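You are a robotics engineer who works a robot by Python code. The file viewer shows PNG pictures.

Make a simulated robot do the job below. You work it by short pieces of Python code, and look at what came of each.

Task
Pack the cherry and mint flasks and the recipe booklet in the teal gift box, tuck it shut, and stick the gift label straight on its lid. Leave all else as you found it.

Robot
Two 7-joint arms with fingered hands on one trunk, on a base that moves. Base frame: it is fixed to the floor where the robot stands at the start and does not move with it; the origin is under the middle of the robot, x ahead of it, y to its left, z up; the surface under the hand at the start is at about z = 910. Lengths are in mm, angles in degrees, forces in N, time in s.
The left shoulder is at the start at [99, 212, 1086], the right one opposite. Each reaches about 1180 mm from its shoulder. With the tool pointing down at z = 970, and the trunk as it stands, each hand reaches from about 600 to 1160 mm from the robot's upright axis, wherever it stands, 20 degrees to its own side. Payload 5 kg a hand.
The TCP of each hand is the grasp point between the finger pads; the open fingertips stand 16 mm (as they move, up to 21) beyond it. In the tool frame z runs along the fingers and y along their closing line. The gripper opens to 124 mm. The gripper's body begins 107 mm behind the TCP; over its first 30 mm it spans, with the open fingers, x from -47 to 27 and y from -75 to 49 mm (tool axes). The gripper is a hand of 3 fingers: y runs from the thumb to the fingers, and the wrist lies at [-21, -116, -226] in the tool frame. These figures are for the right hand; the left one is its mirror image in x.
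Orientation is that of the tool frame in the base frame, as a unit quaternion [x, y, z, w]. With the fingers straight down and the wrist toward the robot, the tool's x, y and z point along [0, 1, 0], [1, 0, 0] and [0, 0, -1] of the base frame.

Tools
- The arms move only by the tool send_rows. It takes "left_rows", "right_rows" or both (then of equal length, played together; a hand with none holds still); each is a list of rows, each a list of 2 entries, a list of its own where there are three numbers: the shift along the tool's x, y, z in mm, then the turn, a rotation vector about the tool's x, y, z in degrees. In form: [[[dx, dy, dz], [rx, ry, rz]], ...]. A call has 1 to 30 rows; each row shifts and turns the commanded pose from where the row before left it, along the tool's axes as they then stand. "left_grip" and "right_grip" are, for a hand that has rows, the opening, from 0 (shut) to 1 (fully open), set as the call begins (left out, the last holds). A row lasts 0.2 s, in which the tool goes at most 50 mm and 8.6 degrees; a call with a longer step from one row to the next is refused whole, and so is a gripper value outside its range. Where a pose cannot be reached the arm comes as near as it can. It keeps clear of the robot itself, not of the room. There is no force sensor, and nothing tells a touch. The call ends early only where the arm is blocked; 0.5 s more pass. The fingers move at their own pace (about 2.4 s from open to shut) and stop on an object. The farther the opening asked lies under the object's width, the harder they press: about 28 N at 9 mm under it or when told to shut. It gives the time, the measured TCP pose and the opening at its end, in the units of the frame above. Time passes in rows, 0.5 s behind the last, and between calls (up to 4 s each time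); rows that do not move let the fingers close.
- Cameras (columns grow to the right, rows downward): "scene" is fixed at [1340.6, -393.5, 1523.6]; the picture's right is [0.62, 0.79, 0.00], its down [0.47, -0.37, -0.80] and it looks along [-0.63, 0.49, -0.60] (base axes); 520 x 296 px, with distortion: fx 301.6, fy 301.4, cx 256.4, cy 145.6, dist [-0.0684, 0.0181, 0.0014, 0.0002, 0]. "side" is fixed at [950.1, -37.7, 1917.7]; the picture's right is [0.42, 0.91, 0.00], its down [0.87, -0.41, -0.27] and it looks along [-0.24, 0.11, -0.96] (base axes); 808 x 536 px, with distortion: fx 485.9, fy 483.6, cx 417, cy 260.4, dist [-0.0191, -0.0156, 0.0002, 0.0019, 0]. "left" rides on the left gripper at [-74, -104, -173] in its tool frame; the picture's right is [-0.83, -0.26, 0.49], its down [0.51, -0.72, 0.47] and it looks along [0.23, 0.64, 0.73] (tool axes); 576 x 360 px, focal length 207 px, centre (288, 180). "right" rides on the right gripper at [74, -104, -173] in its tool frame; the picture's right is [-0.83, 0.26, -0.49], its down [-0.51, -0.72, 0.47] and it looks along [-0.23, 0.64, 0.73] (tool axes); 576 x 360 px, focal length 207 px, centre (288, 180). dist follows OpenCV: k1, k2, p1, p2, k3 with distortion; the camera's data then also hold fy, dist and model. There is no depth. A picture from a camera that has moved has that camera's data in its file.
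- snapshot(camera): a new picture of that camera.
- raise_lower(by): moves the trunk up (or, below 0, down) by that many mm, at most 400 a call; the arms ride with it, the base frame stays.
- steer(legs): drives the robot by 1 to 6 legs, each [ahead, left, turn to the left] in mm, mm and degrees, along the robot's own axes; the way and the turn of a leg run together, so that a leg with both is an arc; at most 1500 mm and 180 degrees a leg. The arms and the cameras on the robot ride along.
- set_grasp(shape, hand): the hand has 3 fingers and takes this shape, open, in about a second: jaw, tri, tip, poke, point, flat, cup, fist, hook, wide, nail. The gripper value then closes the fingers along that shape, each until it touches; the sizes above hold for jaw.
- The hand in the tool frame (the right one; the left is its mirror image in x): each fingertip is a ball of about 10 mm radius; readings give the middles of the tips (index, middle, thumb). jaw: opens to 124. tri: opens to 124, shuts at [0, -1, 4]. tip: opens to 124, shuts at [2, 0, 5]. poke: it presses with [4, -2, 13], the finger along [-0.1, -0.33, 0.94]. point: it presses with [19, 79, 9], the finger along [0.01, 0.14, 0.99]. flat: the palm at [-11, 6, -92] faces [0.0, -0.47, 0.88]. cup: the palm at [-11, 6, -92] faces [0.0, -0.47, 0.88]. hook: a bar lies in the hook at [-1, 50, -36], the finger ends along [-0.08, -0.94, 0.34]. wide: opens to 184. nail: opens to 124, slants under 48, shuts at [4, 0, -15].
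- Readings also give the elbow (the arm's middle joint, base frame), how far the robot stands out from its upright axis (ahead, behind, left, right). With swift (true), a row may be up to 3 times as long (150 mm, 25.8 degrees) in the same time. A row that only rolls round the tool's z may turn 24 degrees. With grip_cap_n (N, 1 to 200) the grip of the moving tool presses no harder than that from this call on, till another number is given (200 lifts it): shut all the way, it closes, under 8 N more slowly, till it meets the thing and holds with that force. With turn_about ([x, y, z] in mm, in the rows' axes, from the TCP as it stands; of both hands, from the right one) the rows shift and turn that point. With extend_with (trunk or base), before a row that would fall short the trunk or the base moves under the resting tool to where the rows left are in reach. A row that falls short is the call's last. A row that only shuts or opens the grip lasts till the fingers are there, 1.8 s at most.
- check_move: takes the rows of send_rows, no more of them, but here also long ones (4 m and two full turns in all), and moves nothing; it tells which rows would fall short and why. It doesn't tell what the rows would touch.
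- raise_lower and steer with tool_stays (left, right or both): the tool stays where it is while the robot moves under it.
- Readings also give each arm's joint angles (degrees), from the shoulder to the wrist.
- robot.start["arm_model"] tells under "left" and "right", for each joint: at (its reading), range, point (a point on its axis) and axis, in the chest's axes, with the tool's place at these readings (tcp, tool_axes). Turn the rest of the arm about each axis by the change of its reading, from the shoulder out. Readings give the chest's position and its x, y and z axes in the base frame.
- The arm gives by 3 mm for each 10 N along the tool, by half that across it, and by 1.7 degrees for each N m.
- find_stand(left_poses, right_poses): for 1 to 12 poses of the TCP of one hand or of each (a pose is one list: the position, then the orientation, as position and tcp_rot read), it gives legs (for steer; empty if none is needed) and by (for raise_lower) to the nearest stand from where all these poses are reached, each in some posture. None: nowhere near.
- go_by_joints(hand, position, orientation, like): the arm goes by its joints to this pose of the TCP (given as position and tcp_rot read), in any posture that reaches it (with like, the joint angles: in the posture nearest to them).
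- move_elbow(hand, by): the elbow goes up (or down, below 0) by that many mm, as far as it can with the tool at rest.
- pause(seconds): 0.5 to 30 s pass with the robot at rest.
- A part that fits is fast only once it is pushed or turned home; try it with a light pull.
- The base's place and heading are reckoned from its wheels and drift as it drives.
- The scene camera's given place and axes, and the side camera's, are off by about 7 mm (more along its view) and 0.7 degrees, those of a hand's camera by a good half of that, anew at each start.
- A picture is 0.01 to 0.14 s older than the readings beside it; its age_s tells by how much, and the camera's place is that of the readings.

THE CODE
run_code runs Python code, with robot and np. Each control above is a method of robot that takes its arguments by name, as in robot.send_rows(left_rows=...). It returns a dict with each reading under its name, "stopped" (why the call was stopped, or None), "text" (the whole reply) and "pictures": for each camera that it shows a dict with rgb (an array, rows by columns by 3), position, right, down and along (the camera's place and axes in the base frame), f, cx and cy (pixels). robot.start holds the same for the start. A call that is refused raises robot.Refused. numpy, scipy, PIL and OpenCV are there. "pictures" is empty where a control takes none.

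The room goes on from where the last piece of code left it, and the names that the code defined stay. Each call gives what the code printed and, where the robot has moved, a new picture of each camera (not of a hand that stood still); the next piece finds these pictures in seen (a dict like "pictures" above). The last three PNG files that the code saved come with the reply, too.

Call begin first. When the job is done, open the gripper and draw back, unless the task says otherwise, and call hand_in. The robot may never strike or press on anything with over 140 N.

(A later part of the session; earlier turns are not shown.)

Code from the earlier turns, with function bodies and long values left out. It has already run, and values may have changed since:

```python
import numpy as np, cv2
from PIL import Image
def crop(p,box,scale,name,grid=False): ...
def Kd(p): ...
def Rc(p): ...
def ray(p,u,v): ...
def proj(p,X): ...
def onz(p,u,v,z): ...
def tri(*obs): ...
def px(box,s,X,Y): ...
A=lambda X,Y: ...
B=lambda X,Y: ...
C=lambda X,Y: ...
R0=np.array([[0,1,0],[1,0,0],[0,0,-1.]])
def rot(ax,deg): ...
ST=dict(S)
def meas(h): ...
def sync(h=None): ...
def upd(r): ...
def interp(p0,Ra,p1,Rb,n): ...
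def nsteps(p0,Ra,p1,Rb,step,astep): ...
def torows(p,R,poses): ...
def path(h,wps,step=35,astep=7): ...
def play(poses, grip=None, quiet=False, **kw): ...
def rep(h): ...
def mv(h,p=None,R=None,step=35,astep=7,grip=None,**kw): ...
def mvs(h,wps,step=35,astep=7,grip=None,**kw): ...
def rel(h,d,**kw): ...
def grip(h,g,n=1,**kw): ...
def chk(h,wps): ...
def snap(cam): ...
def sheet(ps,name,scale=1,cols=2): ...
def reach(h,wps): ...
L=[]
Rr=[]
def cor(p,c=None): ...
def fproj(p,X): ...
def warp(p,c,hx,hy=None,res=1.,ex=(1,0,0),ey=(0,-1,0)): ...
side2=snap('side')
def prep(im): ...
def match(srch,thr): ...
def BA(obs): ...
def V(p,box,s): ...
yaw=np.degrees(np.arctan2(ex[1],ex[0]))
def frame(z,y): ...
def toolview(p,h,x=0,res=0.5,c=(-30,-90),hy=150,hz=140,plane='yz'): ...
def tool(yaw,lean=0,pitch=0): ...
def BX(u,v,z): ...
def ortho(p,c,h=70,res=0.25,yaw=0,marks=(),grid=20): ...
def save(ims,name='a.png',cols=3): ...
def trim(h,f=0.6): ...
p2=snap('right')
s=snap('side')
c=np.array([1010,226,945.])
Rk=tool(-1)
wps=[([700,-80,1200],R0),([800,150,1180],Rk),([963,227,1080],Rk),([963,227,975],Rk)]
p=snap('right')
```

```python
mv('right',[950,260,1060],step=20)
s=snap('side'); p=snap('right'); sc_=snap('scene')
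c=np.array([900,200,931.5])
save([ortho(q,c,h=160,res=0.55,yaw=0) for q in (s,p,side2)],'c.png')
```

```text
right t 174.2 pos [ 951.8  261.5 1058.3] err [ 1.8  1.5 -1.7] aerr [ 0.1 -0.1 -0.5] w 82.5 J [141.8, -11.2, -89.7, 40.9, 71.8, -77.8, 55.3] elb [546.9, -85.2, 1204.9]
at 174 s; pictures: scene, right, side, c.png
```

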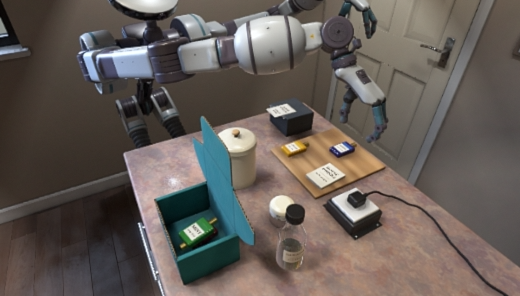

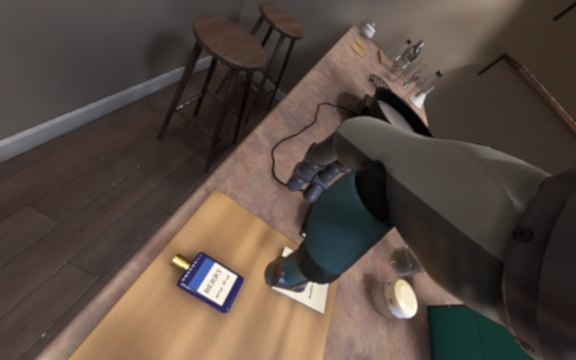

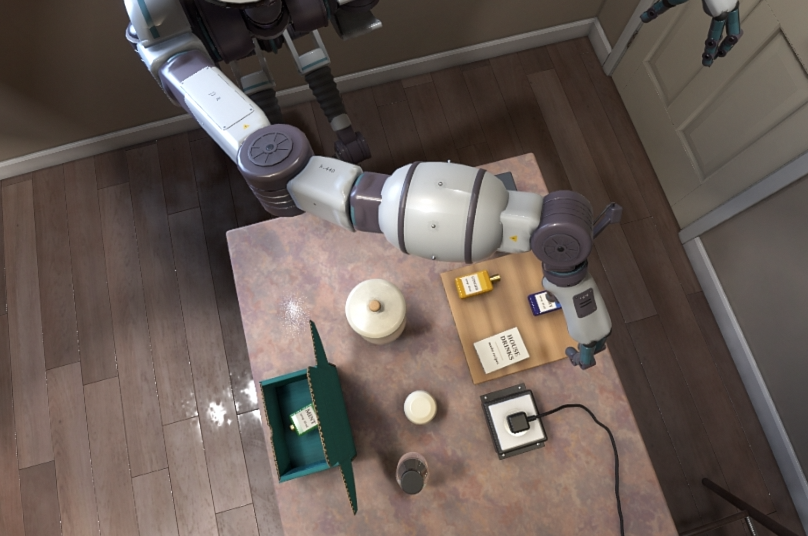

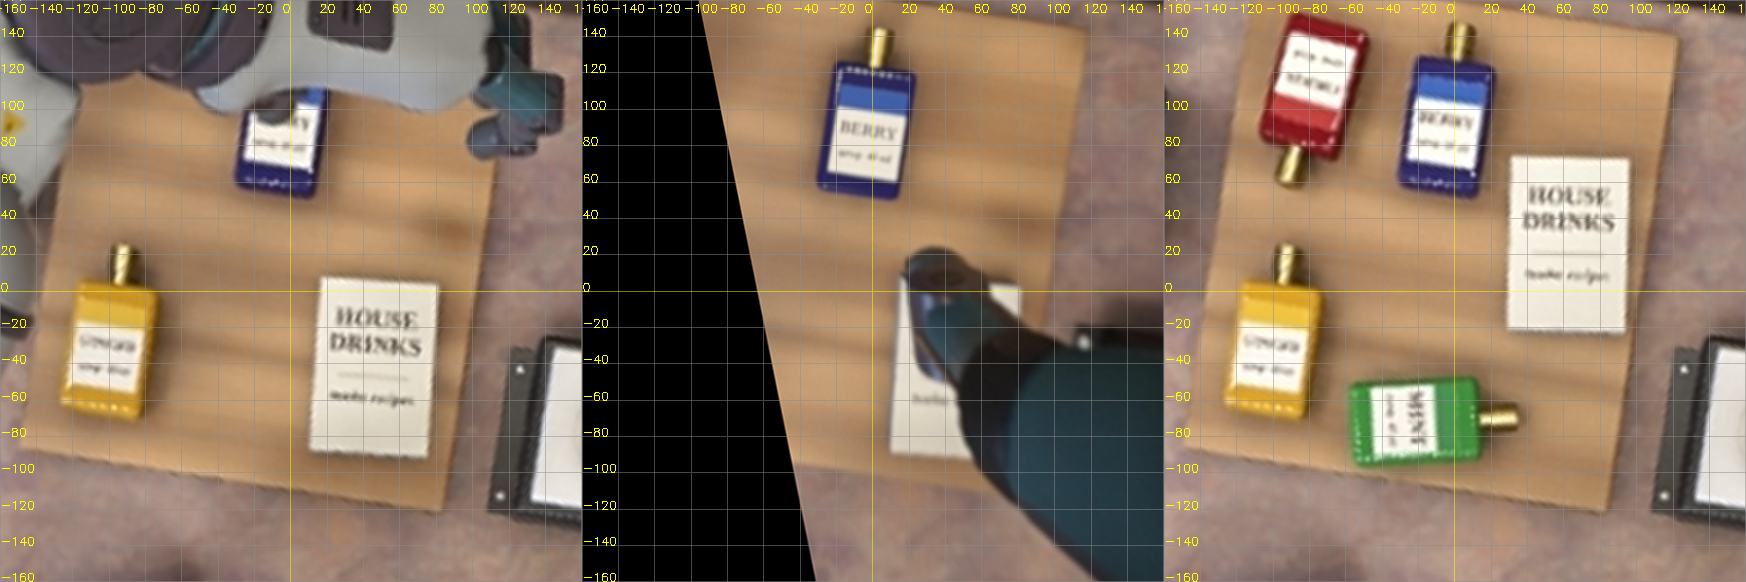

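```python
Rk=tool(-3.4)
mv('right',[946,159,1010],Rk,step=20,grip=0.62)
r=upd(robot.move_elbow(hand='right',by=60)); print(r['text'][:200]); rep('right'); trim('right')
mv('right',[946,159,965],Rk,step=10); trim('right',0.4)
s=snap('side'); p=snap('right'); sc_=snap('scene')
c=np.array([946.3,158,931.5])
save([ortho(q,c,yaw=-3.4) for q in (s,p,sc_)],'c.png')
crop(sc_,(170,40,390,220),5,'b.png')
```

```text
right t 175.9 pos [ 947.1  158.7 1007.3] err [ 1.1 -0.3 -2.7] aerr [ 0.3 -0.2 -0.3] w 78.4 J [139.5, 4.0, -92.4, 62.0, 69.2, -77.3, 64.3] elb [566.8, -209.4, 1188.1]
time: 177.1
left_position: [561.1, 700.6, 1148.9]
left_tcp_rot: [0.537, 0.844, -0.002, 0.001]
left_grip_width: 123.6
left_shape: jaw
left_fingertips: [[-9.1, 69.9, 3.9], [16.2, 71.9, 5.5], [-0.3, -72.
right t 177.1 pos [ 946.7  158.6 1007.8] err [ 0.7 -0.4 -2.2] aerr [ 0.2 -0.2 -0.3] w 78.4 J [147.6, 2.5, -108.1, 62.0, 83.1, -68.2, 66.7] elb [549.2, -198.5, 1247.1]
right t 178.6 pos [945.1 159.8 964.3] err [-0.9  0.8 -0.7] aerr [ 0.2 -0.2 -0.3] w 78.4 J [146.0, 2.8, -109.9, 64.0, 81.3, -66.1, 69.5] elb [555.8, -203.6, 1231.8]
at 179 s; pictures: scene, right, side, c.png, b.png
```

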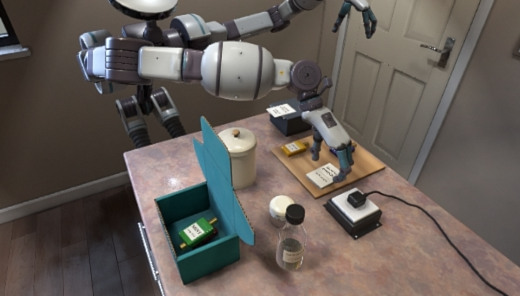

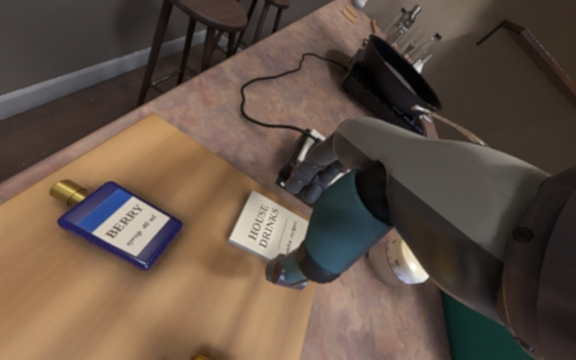

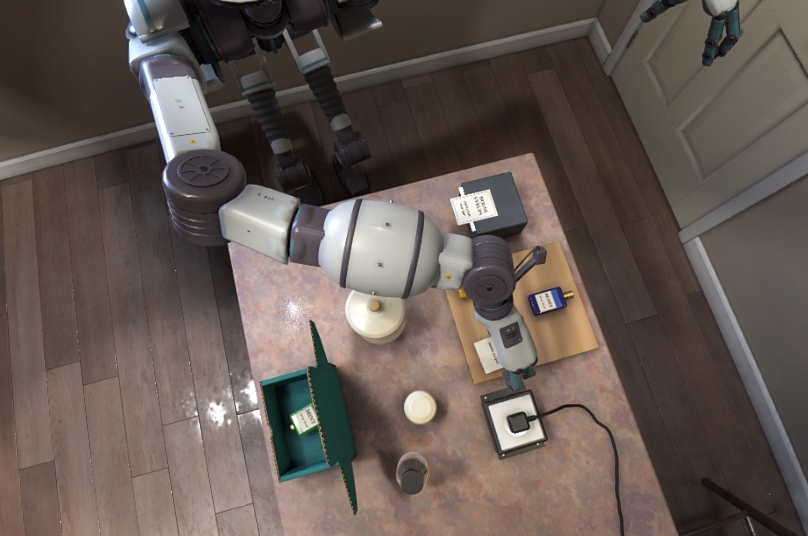

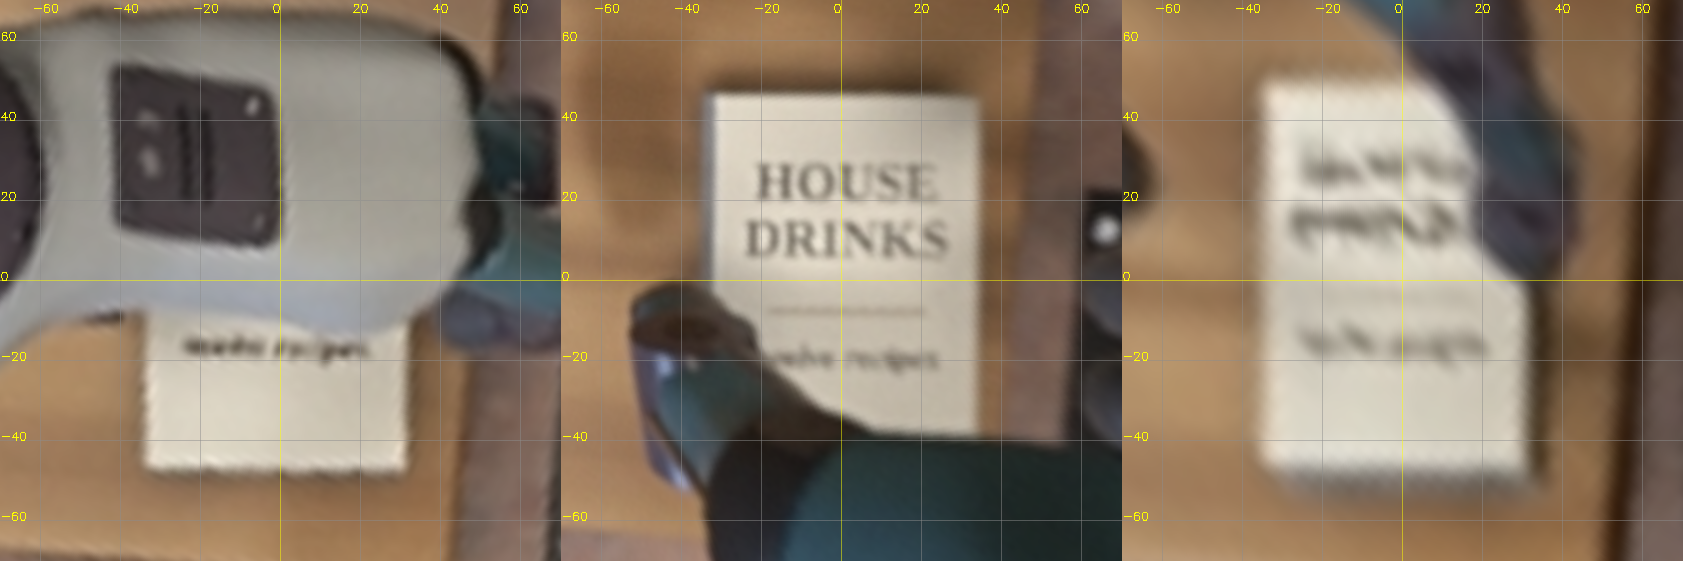

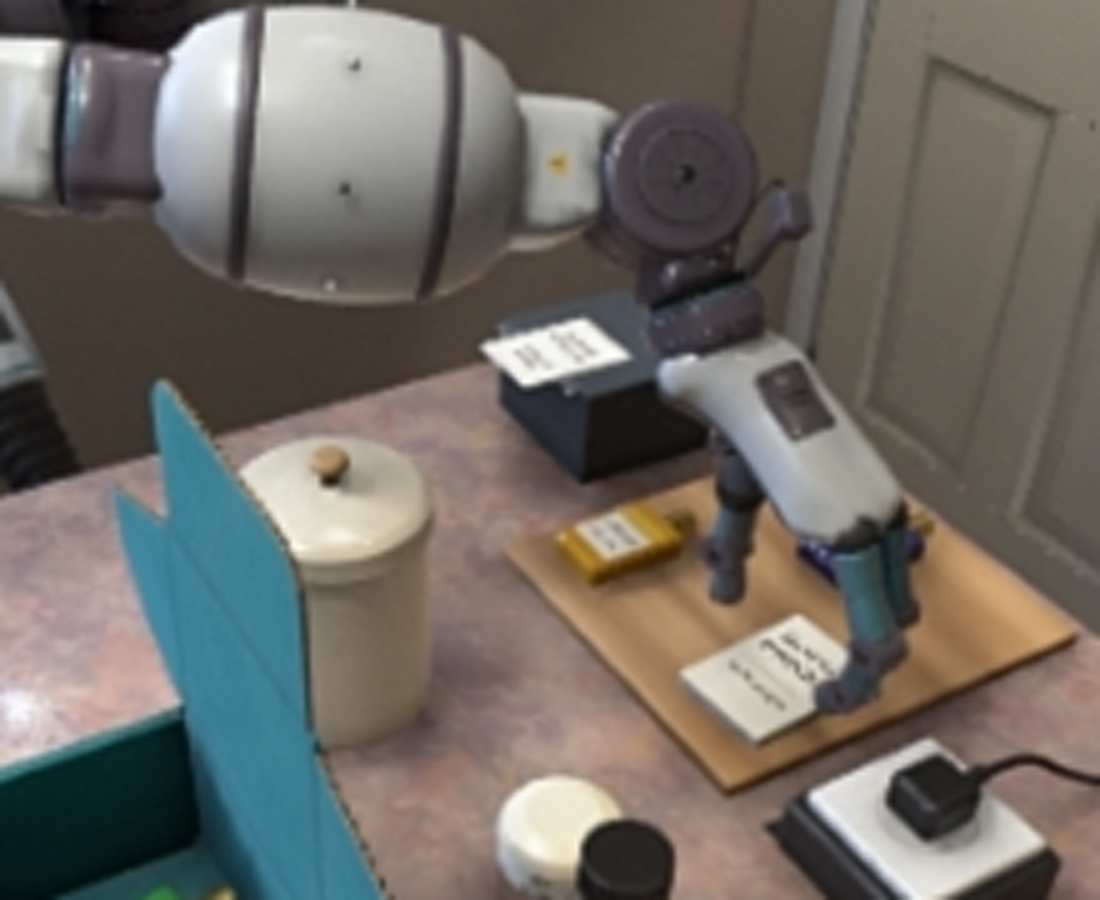

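```python
mv('right',[946.5,159,944],step=6)
mv('right',[946.5,159,936.3],step=3); print(ST['right_fingertips'])
p0=snap('right')
grip('right',0.42,n=6,grip_cap_n=10); print(ST['right_fingertips'])
p1=snap('right')
rel('right',[0,0,32],step=6); print(ST['right_fingertips'])
p=snap('right')
save([cv2.resize(q['rgb'][110:330,190:390],None,fx=3,fy=3,interpolation=cv2.INTER_CUBIC) for q in (p0,p1,p)],'a.png')
crop(snap('scene'),(290,120,380,200),10,'b.png')
```

```text
right t 179.9 pos [945.5 160.2 944. ] err [-1.   1.2  0. ] aerr [ 0.2 -0.1 -0.3] w 78.4 J [145.1, 2.7, -111.1, 64.6, 80.6, -64.8, 70.8] elb [555.1, -202.0, 1221.7]
right t 180.6 pos [946.5 160.1 938.7] err [0.  1.1 2.4] aerr [ 0.2 -0.2 -0.3] w 78.4 J [144.6, 2.8, -111.2, 64.8, 80.0, -64.5, 71.2] elb [560.6, -203.2, 1218.9]
[[7.5, 48.3, 5.4], [-16.3, 48.2, 5.0], [-0.7, -49.1, 3.7]]
right t 182.1 pos [946.5 160.1 938.4] err [0.  1.1 2.1] aerr [ 0.3 -0.  -0.3] w 59.9 J [144.6, 2.8, -111.2, 64.7, 80.1, -64.5, 71.1] elb [560.6, -203.2, 1218.9]
[[8.2, 37.7, 4.0], [-15.5, 38.1, 3.6], [0.3, -43.4, 3.2]]
right t 183.8 pos [945.8 160.9 968.7] err [-0.7  1.9  0.4] aerr [ 0.2 -0.1 -0.3] w 58.6 J [146.0, 2.7, -110.0, 63.8, 81.6, -66.0, 69.4] elb [556.2, -200.5, 1230.2]
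[[8.0, 36.9, 3.9], [-16.2, 36.5, 4.7], [0.3, -43.4, 3.2]]
at 184 s; pictures: scene, right, side, a.png, b.png
```

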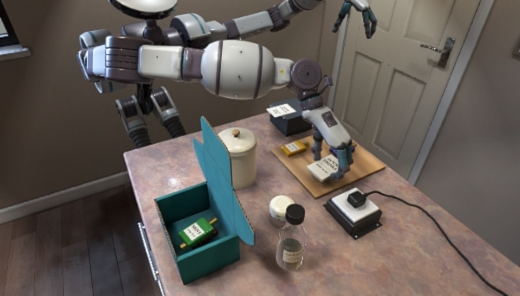

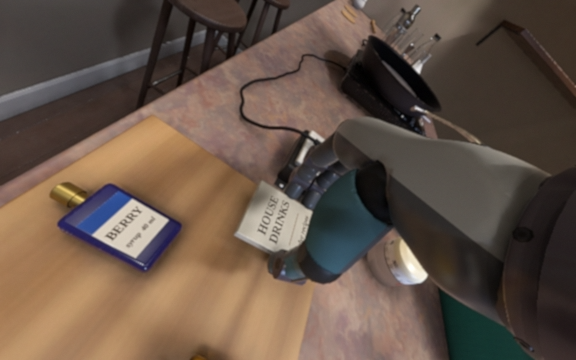

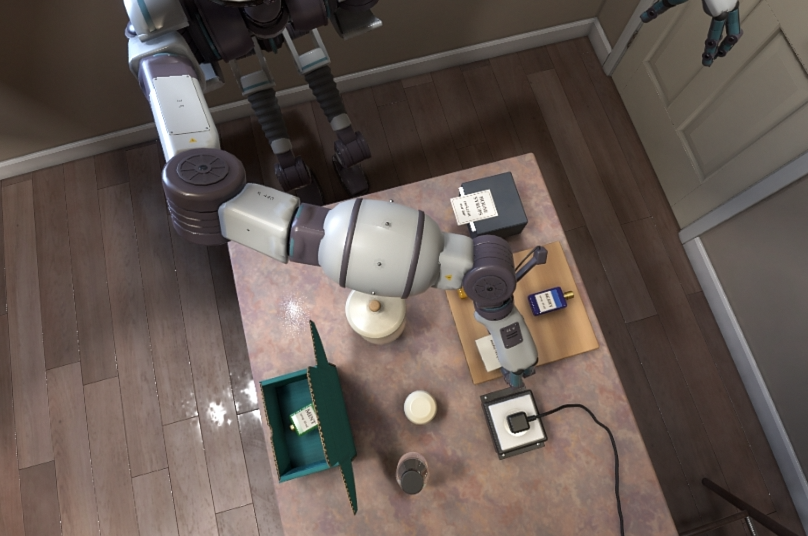

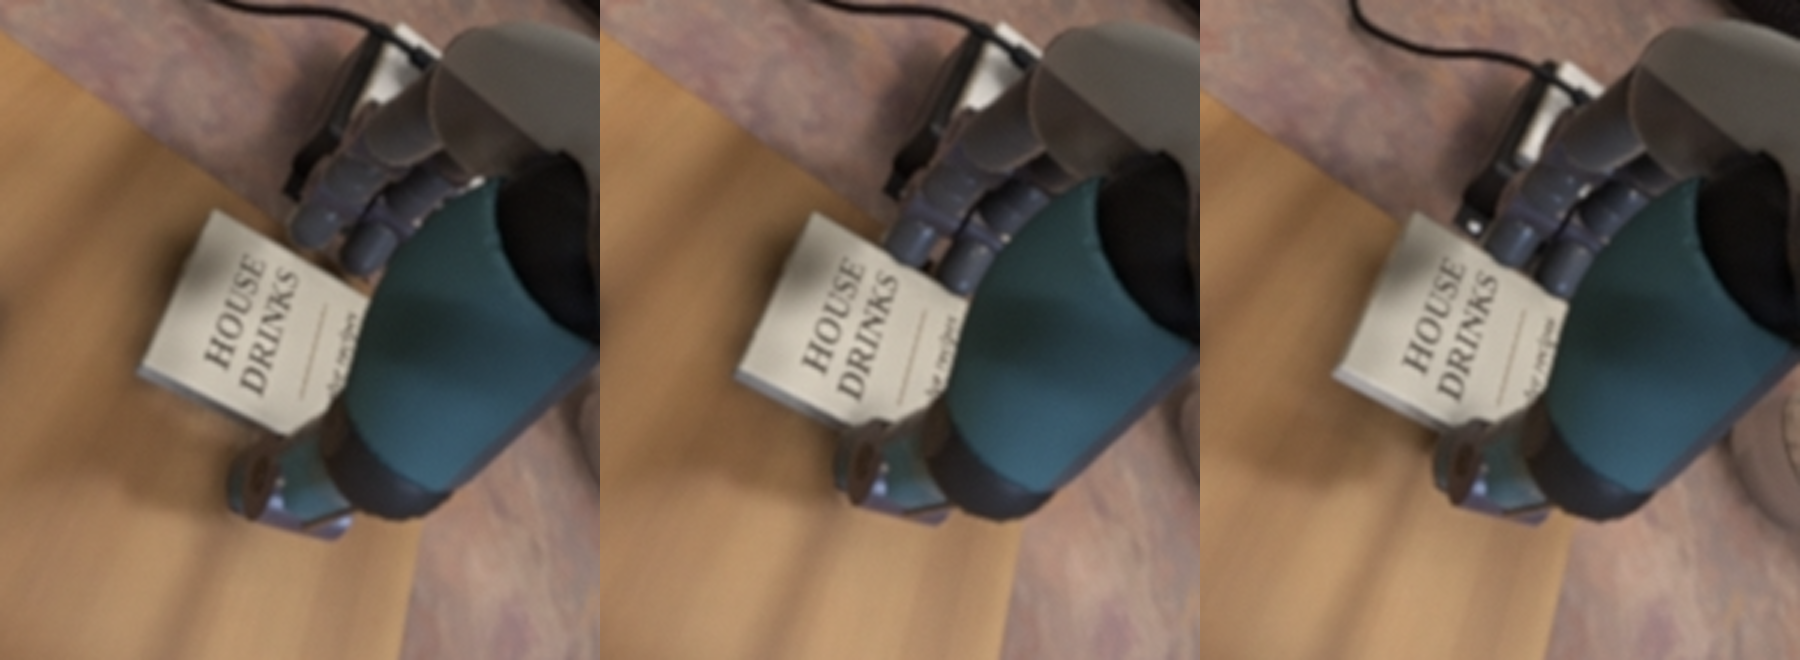

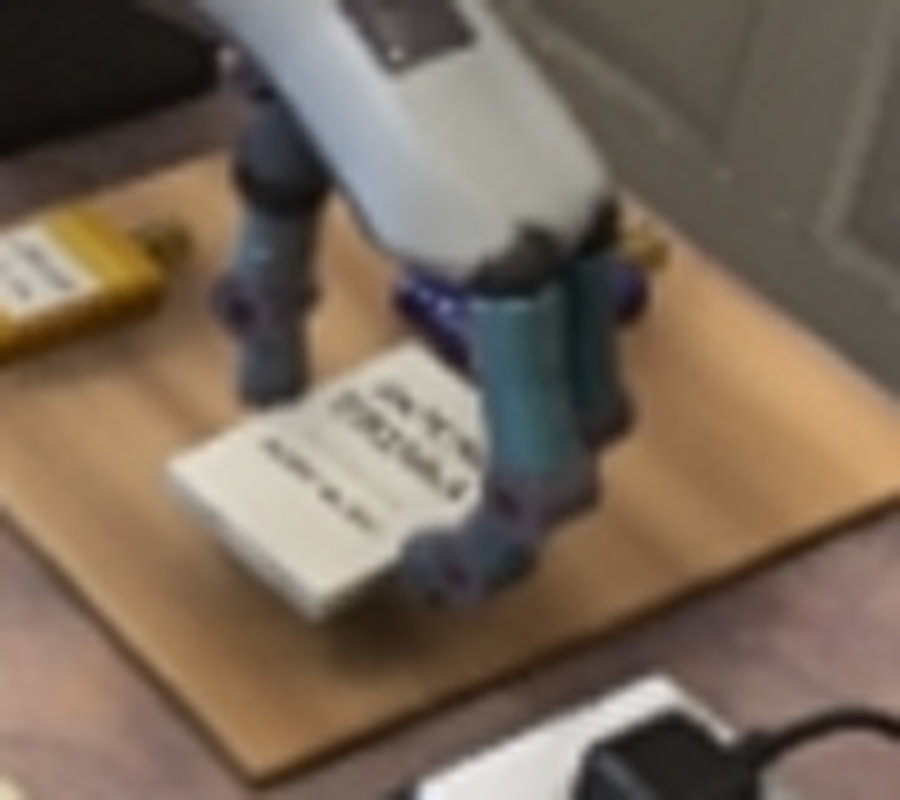

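```python
Rp=tool(yaw+4,3)
mvs('right',[([930,160,1100],None),([790,120,1170],R0),([690,-100,1180],R0),([700,-290,1170],tool(-3,3)),(BX(-6,-110,250),Rp),(BX(-6,-75,190),Rp),(BX(-6,-58,140),Rp)],step=28)
trim('right')
p=snap('right')
mv('right',BX(-6,-56,100),step=10); trim('right',0.4)
p2=snap('right'); sheet([p,p2],'a.png',1.5)
crop(snap('side'),(200,300,400,530),4,'b.png')
```

```text
right t 192.7 pos [ 904.2 -228.9 1049.4] err [-1.7  1.4 -0.6] aerr [ 0.3  0.  -0.3] w 50.0 J [138.3, 44.9, -84.6, 87.8, 72.0, -77.3, 50.5] elb [458.4, -523.9, 1160.0]
right t 193.9 pos [ 905.8 -227.8 1010.1] err [-0.5  0.5  0.1] aerr [ 0.3  0.  -0.3] w 50.0 J [135.7, 45.7, -85.5, 89.4, 70.0, -75.0, 52.1] elb [456.8, -529.4, 1145.1]
at 194 s; pictures: scene, right, side, a.png, b.png
```

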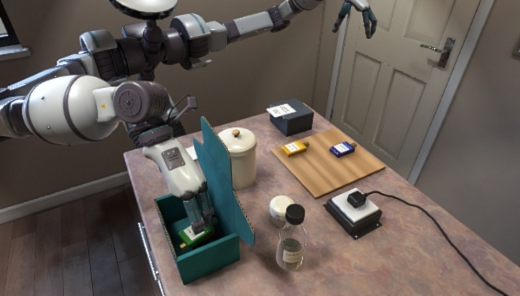

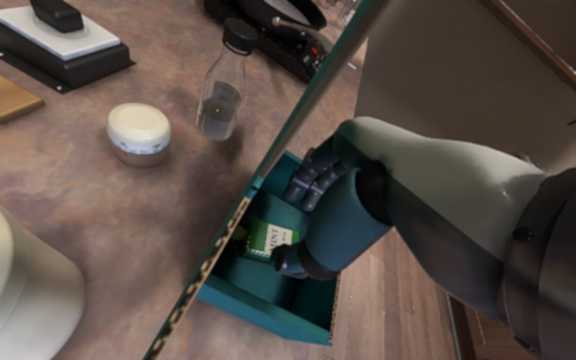

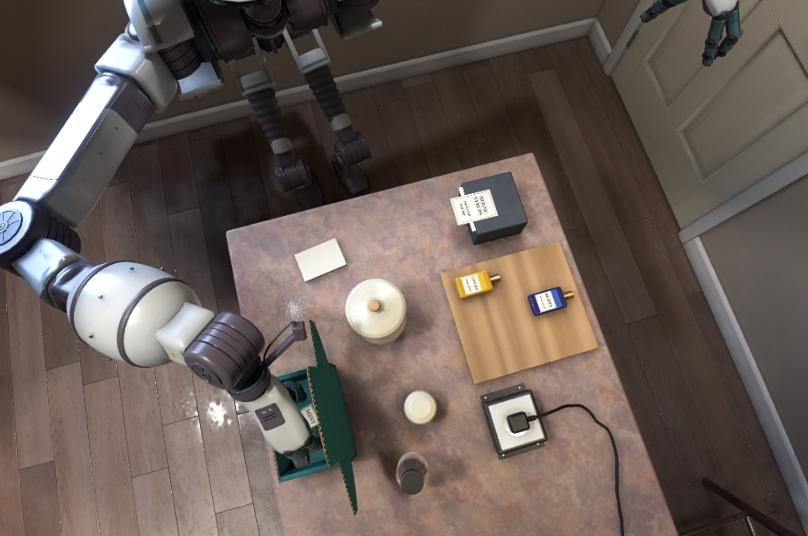

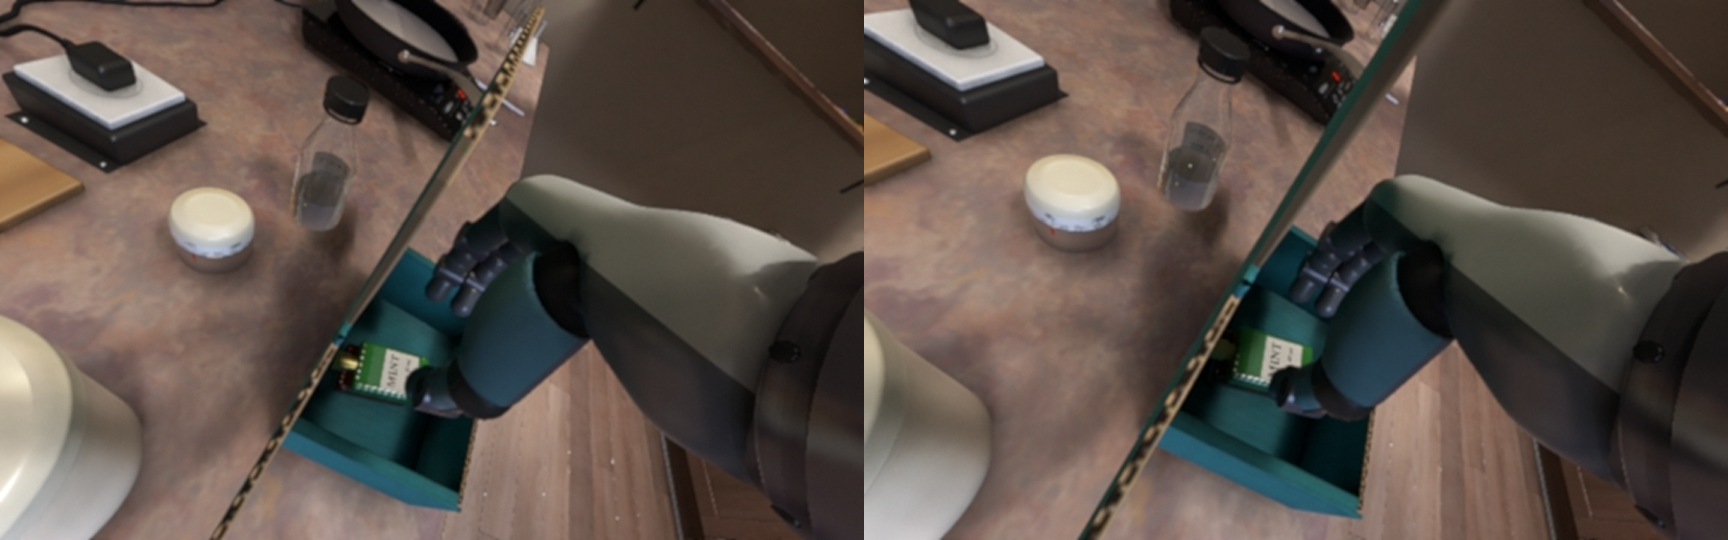

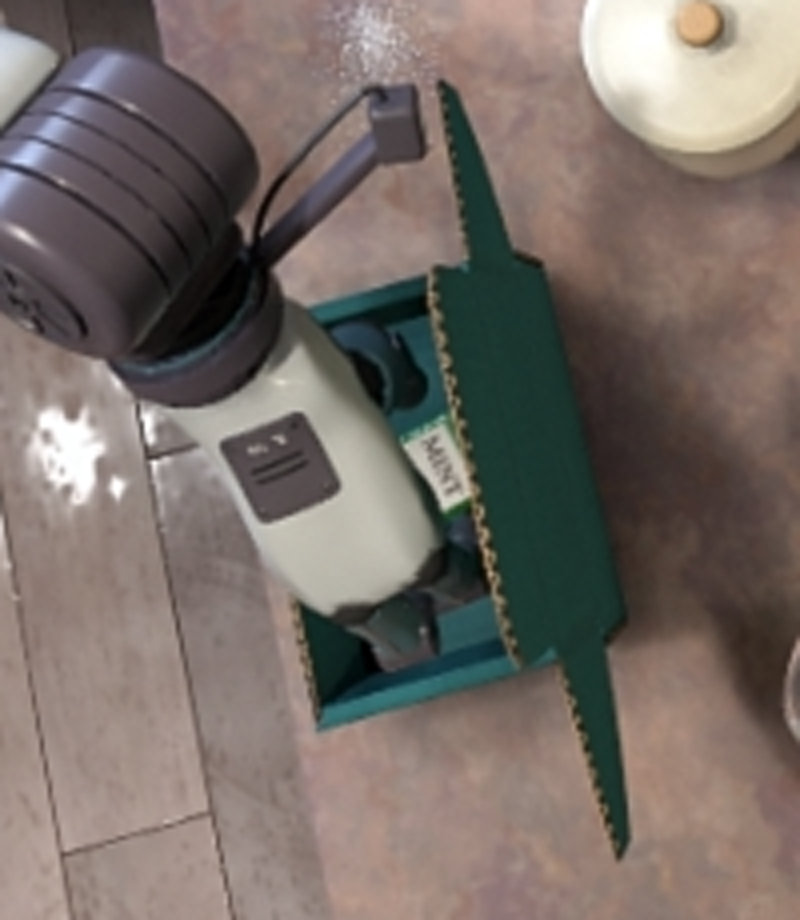

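```python
mvs('right',[(BX(-6,-70,170),None),(BX(-6,-110,250),None),([700,-280,1150],tool(-3,0)),([660,-230,1060],tool(0))],grip=0.65)
trim('right')
s=snap('side'); p=snap('right'); sc_=snap('scene')
c=onz(cor(s),320,260,920); print(c)
save([ortho(q,c,yaw=0) for q in (s,p,sc_)],'c.png')
crop(p,(0,0,576,360),2,'a.png')
d=np.abs(s['rgb'].astype(int)-side2['rgb'].astype(int)).max(2); Image.fromarray(np.clip(d*3,0,255).astype(np.uint8)).save('b.png')
```

```text
right t 197.6 pos [ 660.5 -229.5 1059.5] err [ 0.5  0.5 -0.5] aerr [ 0.  -0.2 -0.2] w 81.1 J [143.1, 63.0, -81.2, 125.0, 77.1, -87.6, 61.9] elb [334.2, -621.6, 1161.3]
[ 615.6 -104.1  920. ]
at 198 s; pictures: scene, right, side, c.png, a.png, b.png
```

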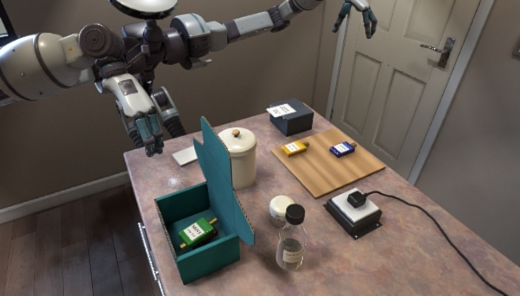

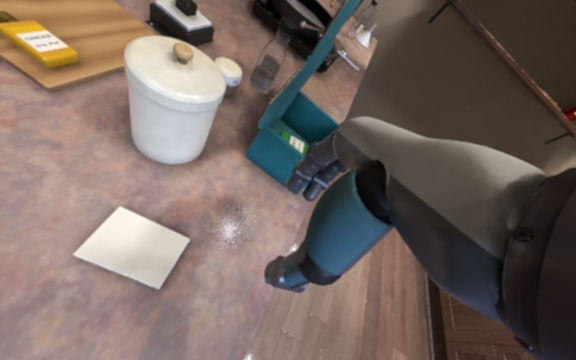

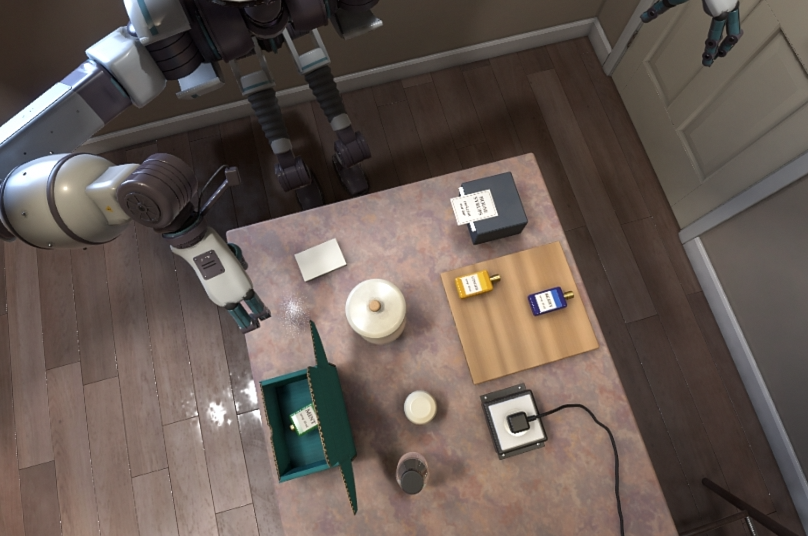

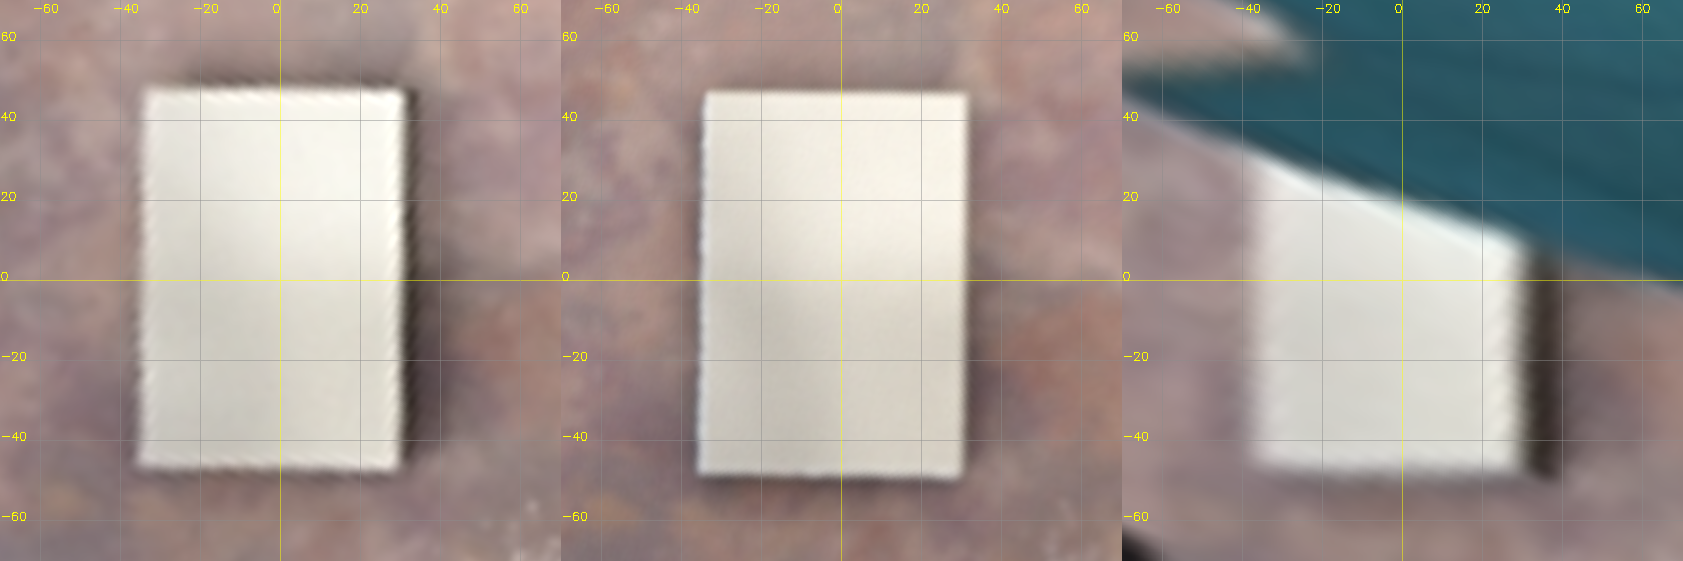

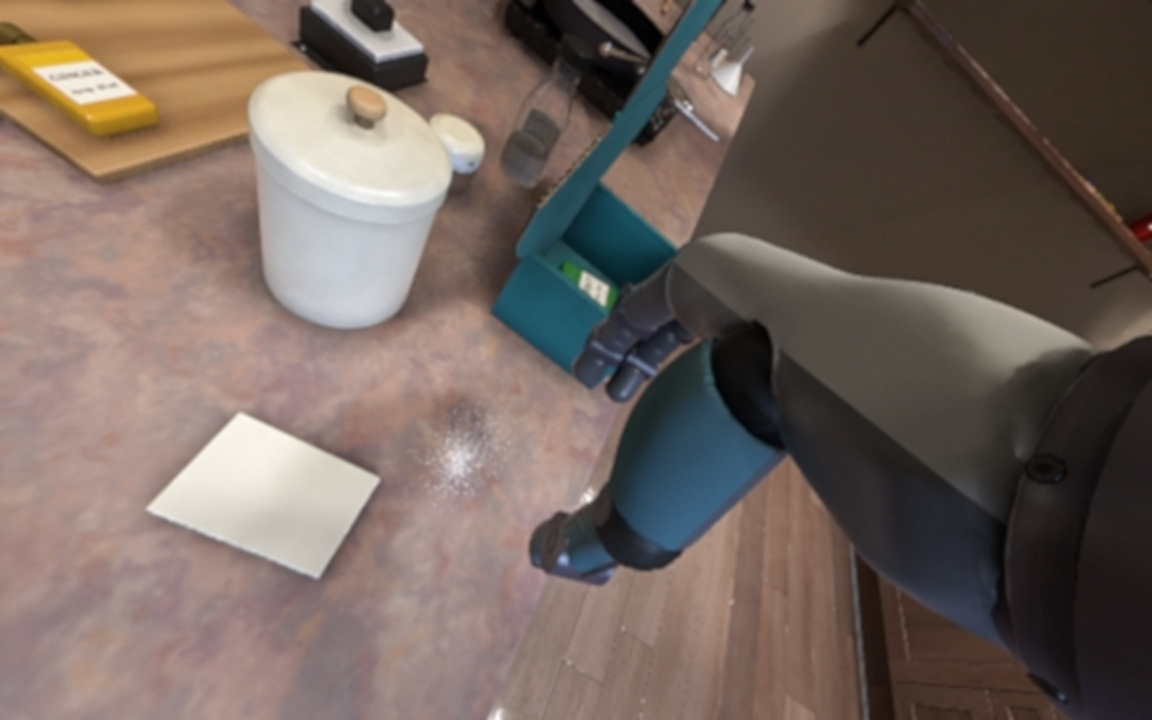

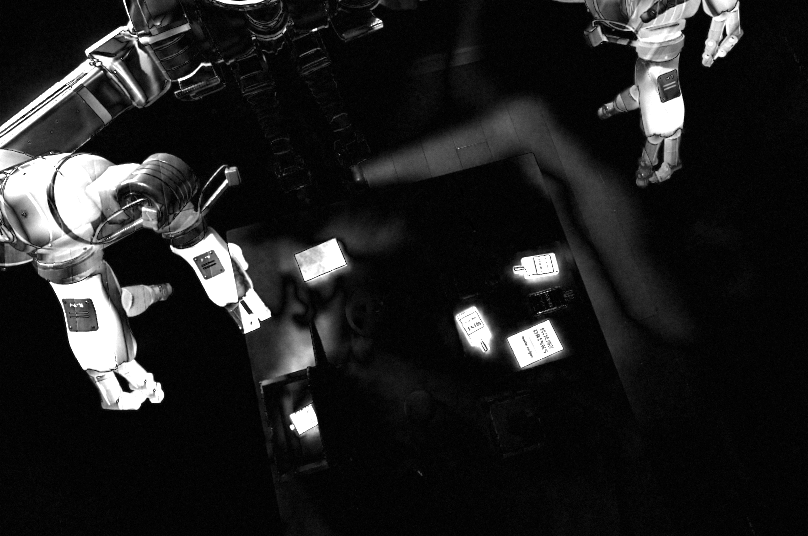

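```python
Rk=tool(-1)
wps=[([614,-103,1020],Rk),([614,-103,945],Rk)]
if reach('right',wps+[([614,-103,920],Rk)]):
    mvs('right',wps,step=25,grip=0.61); trim('right')
    for z in (930,927,925,923,921.5):
        mv('right',[614,-103,z],step=5); print(ST['right_fingertips'])
p=snap('right'); crop(p,(180,100,400,330),4,'a.png')
```

```text
right t 200.0 pos [ 613.2 -101.2  945.8] err [-0.8  1.8  0.8] aerr [ 0.1 -0.2 -0.2] w 75.4 J [138.5, 50.5, -89.2, 135.4, 65.5, -89.0, 86.2] elb [424.4, -560.4, 1150.6]
right t 201.2 pos [ 614.2 -102.6  931.1] err [0.2 0.4 1.1] aerr [ 0.1 -0.2 -0.2] w 75.4 J [137.0, 50.6, -89.8, 135.8, 63.6, -88.6, 86.7] elb [426.8, -559.8, 1142.0]
[[8.2, 47.5, 5.5], [-15.9, 46.8, 5.6], [-0.3, -49.4, 4.2]]
right t 201.6 pos [ 616.2 -103.8  926.6] err [ 2.2 -0.8 -0.4] aerr [-0.  -0.2 -0.2] w 75.4 J [136.5, 50.7, -90.0, 135.8, 63.0, -88.4, 86.7] elb [422.6, -557.9, 1138.3]
[[8.2, 47.5, 5.5], [-15.9, 46.8, 5.6], [-0.3, -49.4, 4.2]]
right t 202.1 pos [ 616.  -103.6  926.3] err [ 2.  -0.6  1.3] aerr [ 0.1 -0.2 -0.2] w 75.5 J [136.5, 50.7, -90.0, 135.8, 62.9, -88.4, 86.7] elb [422.6, -557.9, 1138.3]
[[8.2, 47.5, 5.5], [-15.9, 46.8, 5.6], [-0.3, -49.4, 4.2]]
right t 202.3 pos [ 616.  -103.5  926.2] err [ 2.  -0.5  3.2] aerr [ 0.1 -0.2 -0.2] w 75.5 J [136.4, 50.7, -90.0, 135.8, 62.9, -88.4, 86.7] elb [422.6, -557.9, 1138.3]
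[[8.2, 47.5, 5.5], [-16.2, 47.5, 4.2], [-0.3, -49.4, 4.2]]
right t 203.0 pos [ 614.1 -101.   925. ] err [0.1 2.  3.5] aerr [-0.  -0.3 -0.2] w 75.0 J [136.3, 50.7, -89.9, 135.9, 62.7, -88.4, 86.8] elb [425.2, -559.6, 1138.1]
[[8.2, 47.5, 5.5], [-14.8, 46.6, 4.8], [-0.3, -49.4, 4.2]]
at 203 s; pictures: scene, right, side, a.png
```

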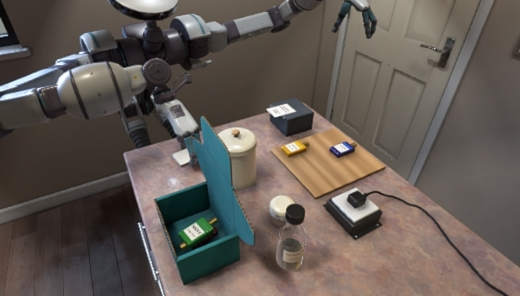

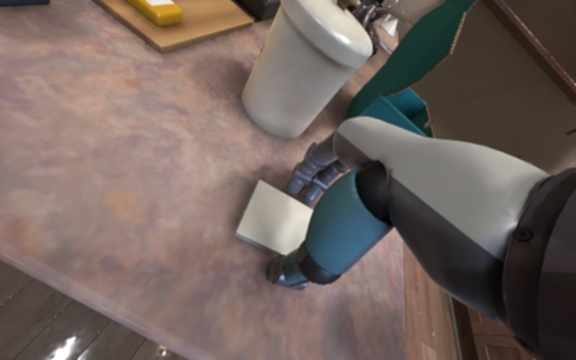

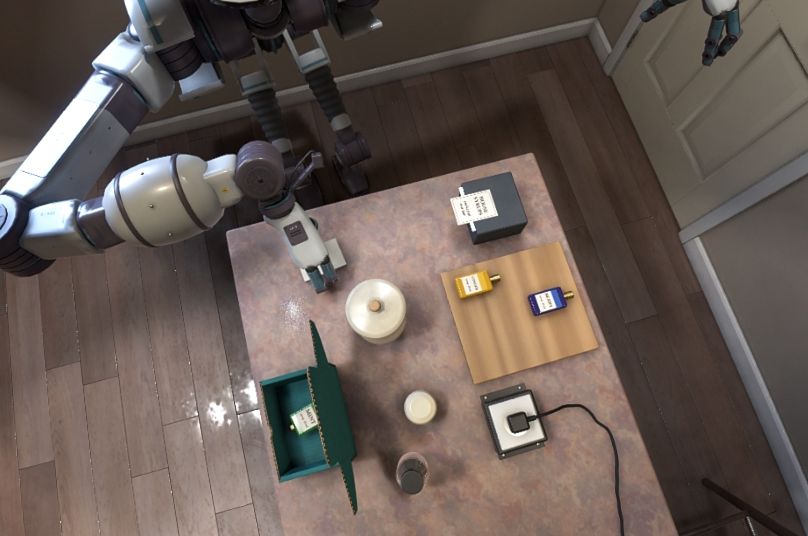

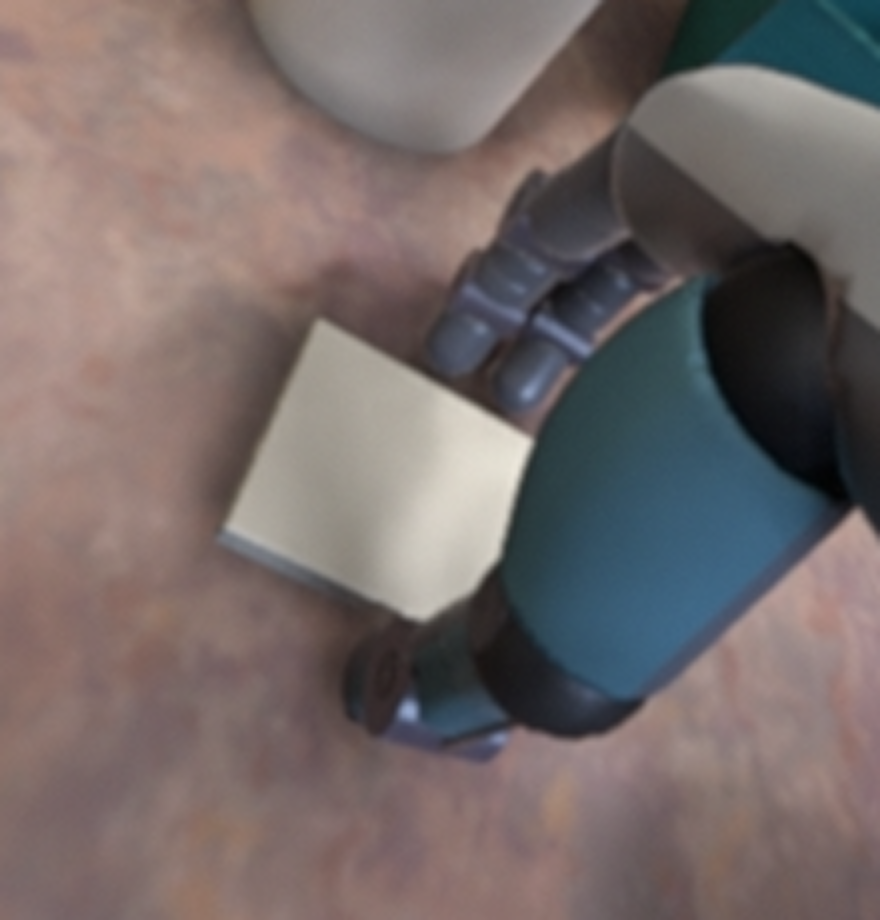

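```python
Rk=tool(-1,0,-0.8)
print(Rk@np.array([0,-48,4]),Rk@np.array([0,48,5.5]))
mv('right',[614,-103,923],Rk,step=5)
grip('right',0.44,n=9,grip_cap_n=6); print(ST['right_fingertips'])
p0=snap('right')
rel('right',[0,0,15],step=5); print(ST['right_fingertips'])
p1=snap('right')
for i in range(4):
    upd(robot.pause(seconds=2)); print(ST['time'],ST['right_grip_width'],ST['right_fingertips'])
p=snap('right')
save([cv2.resize(q['rgb'][150:310,210:360],None,fx=4,fy=4,interpolation=cv2.INTER_CUBIC) for q in (p0,p1,p)],'a.png')
```

```text
[-47.9   0.8  -4.7] [48.1 -0.8 -4.8]
right t 203.7 pos [ 613.9 -102.3  926.7] err [-0.1  0.7  3.7] aerr [ 0.3 -0.  -0.3] w 74.7 J [136.3, 50.8, -89.9, 136.3, 62.2, -88.5, 87.1] elb [427.4, -560.6, 1137.0]
right t 205.6 pos [ 613.7 -102.7  925.4] err [-0.3  0.3  2.4] aerr [ 0.3  0.4 -0.1] w 59.4 J [136.2, 50.8, -89.8, 136.1, 62.5, -88.4, 87.0] elb [425.4, -561.7, 1136.1]
[[8.5, 36.4, 5.2], [-16.5, 36.9, 4.8], [-0.4, -45.4, 3.3]]
right t 206.6 pos [ 613.4 -102.9  937.9] err [-0.6  0.1 -0.1] aerr [ 0.3  0.1 -0.3] w 58.9 J [136.3, 50.7, -89.4, 136.0, 62.9, -88.8, 86.7] elb [422.7, -560.5, 1145.6]
[[8.5, 36.4, 5.2], [-16.5, 36.9, 4.8], [-0.2, -43.8, 4.0]]
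208.6 58.9 [[8.5, 36.4, 5.2], [-16.5, 36.9, 4.8], [-0.2, -43.8, 4.0]]
210.6 58.9 [[8.5, 36.4, 5.2], [-16.5, 36.9, 4.8], [-0.2, -43.8, 4.0]]
212.6 58.9 [[8.5, 36.4, 5.2], [-16.5, 36.9, 4.8], [-0.2, -43.8, 4.0]]
214.6 58.2 [[8.5, 36.4, 5.2], [-16.5, 36.9, 4.8], [-0.2, -44.2, 3.9]]
at 215 s; pictures: scene, right, side, a.png
```

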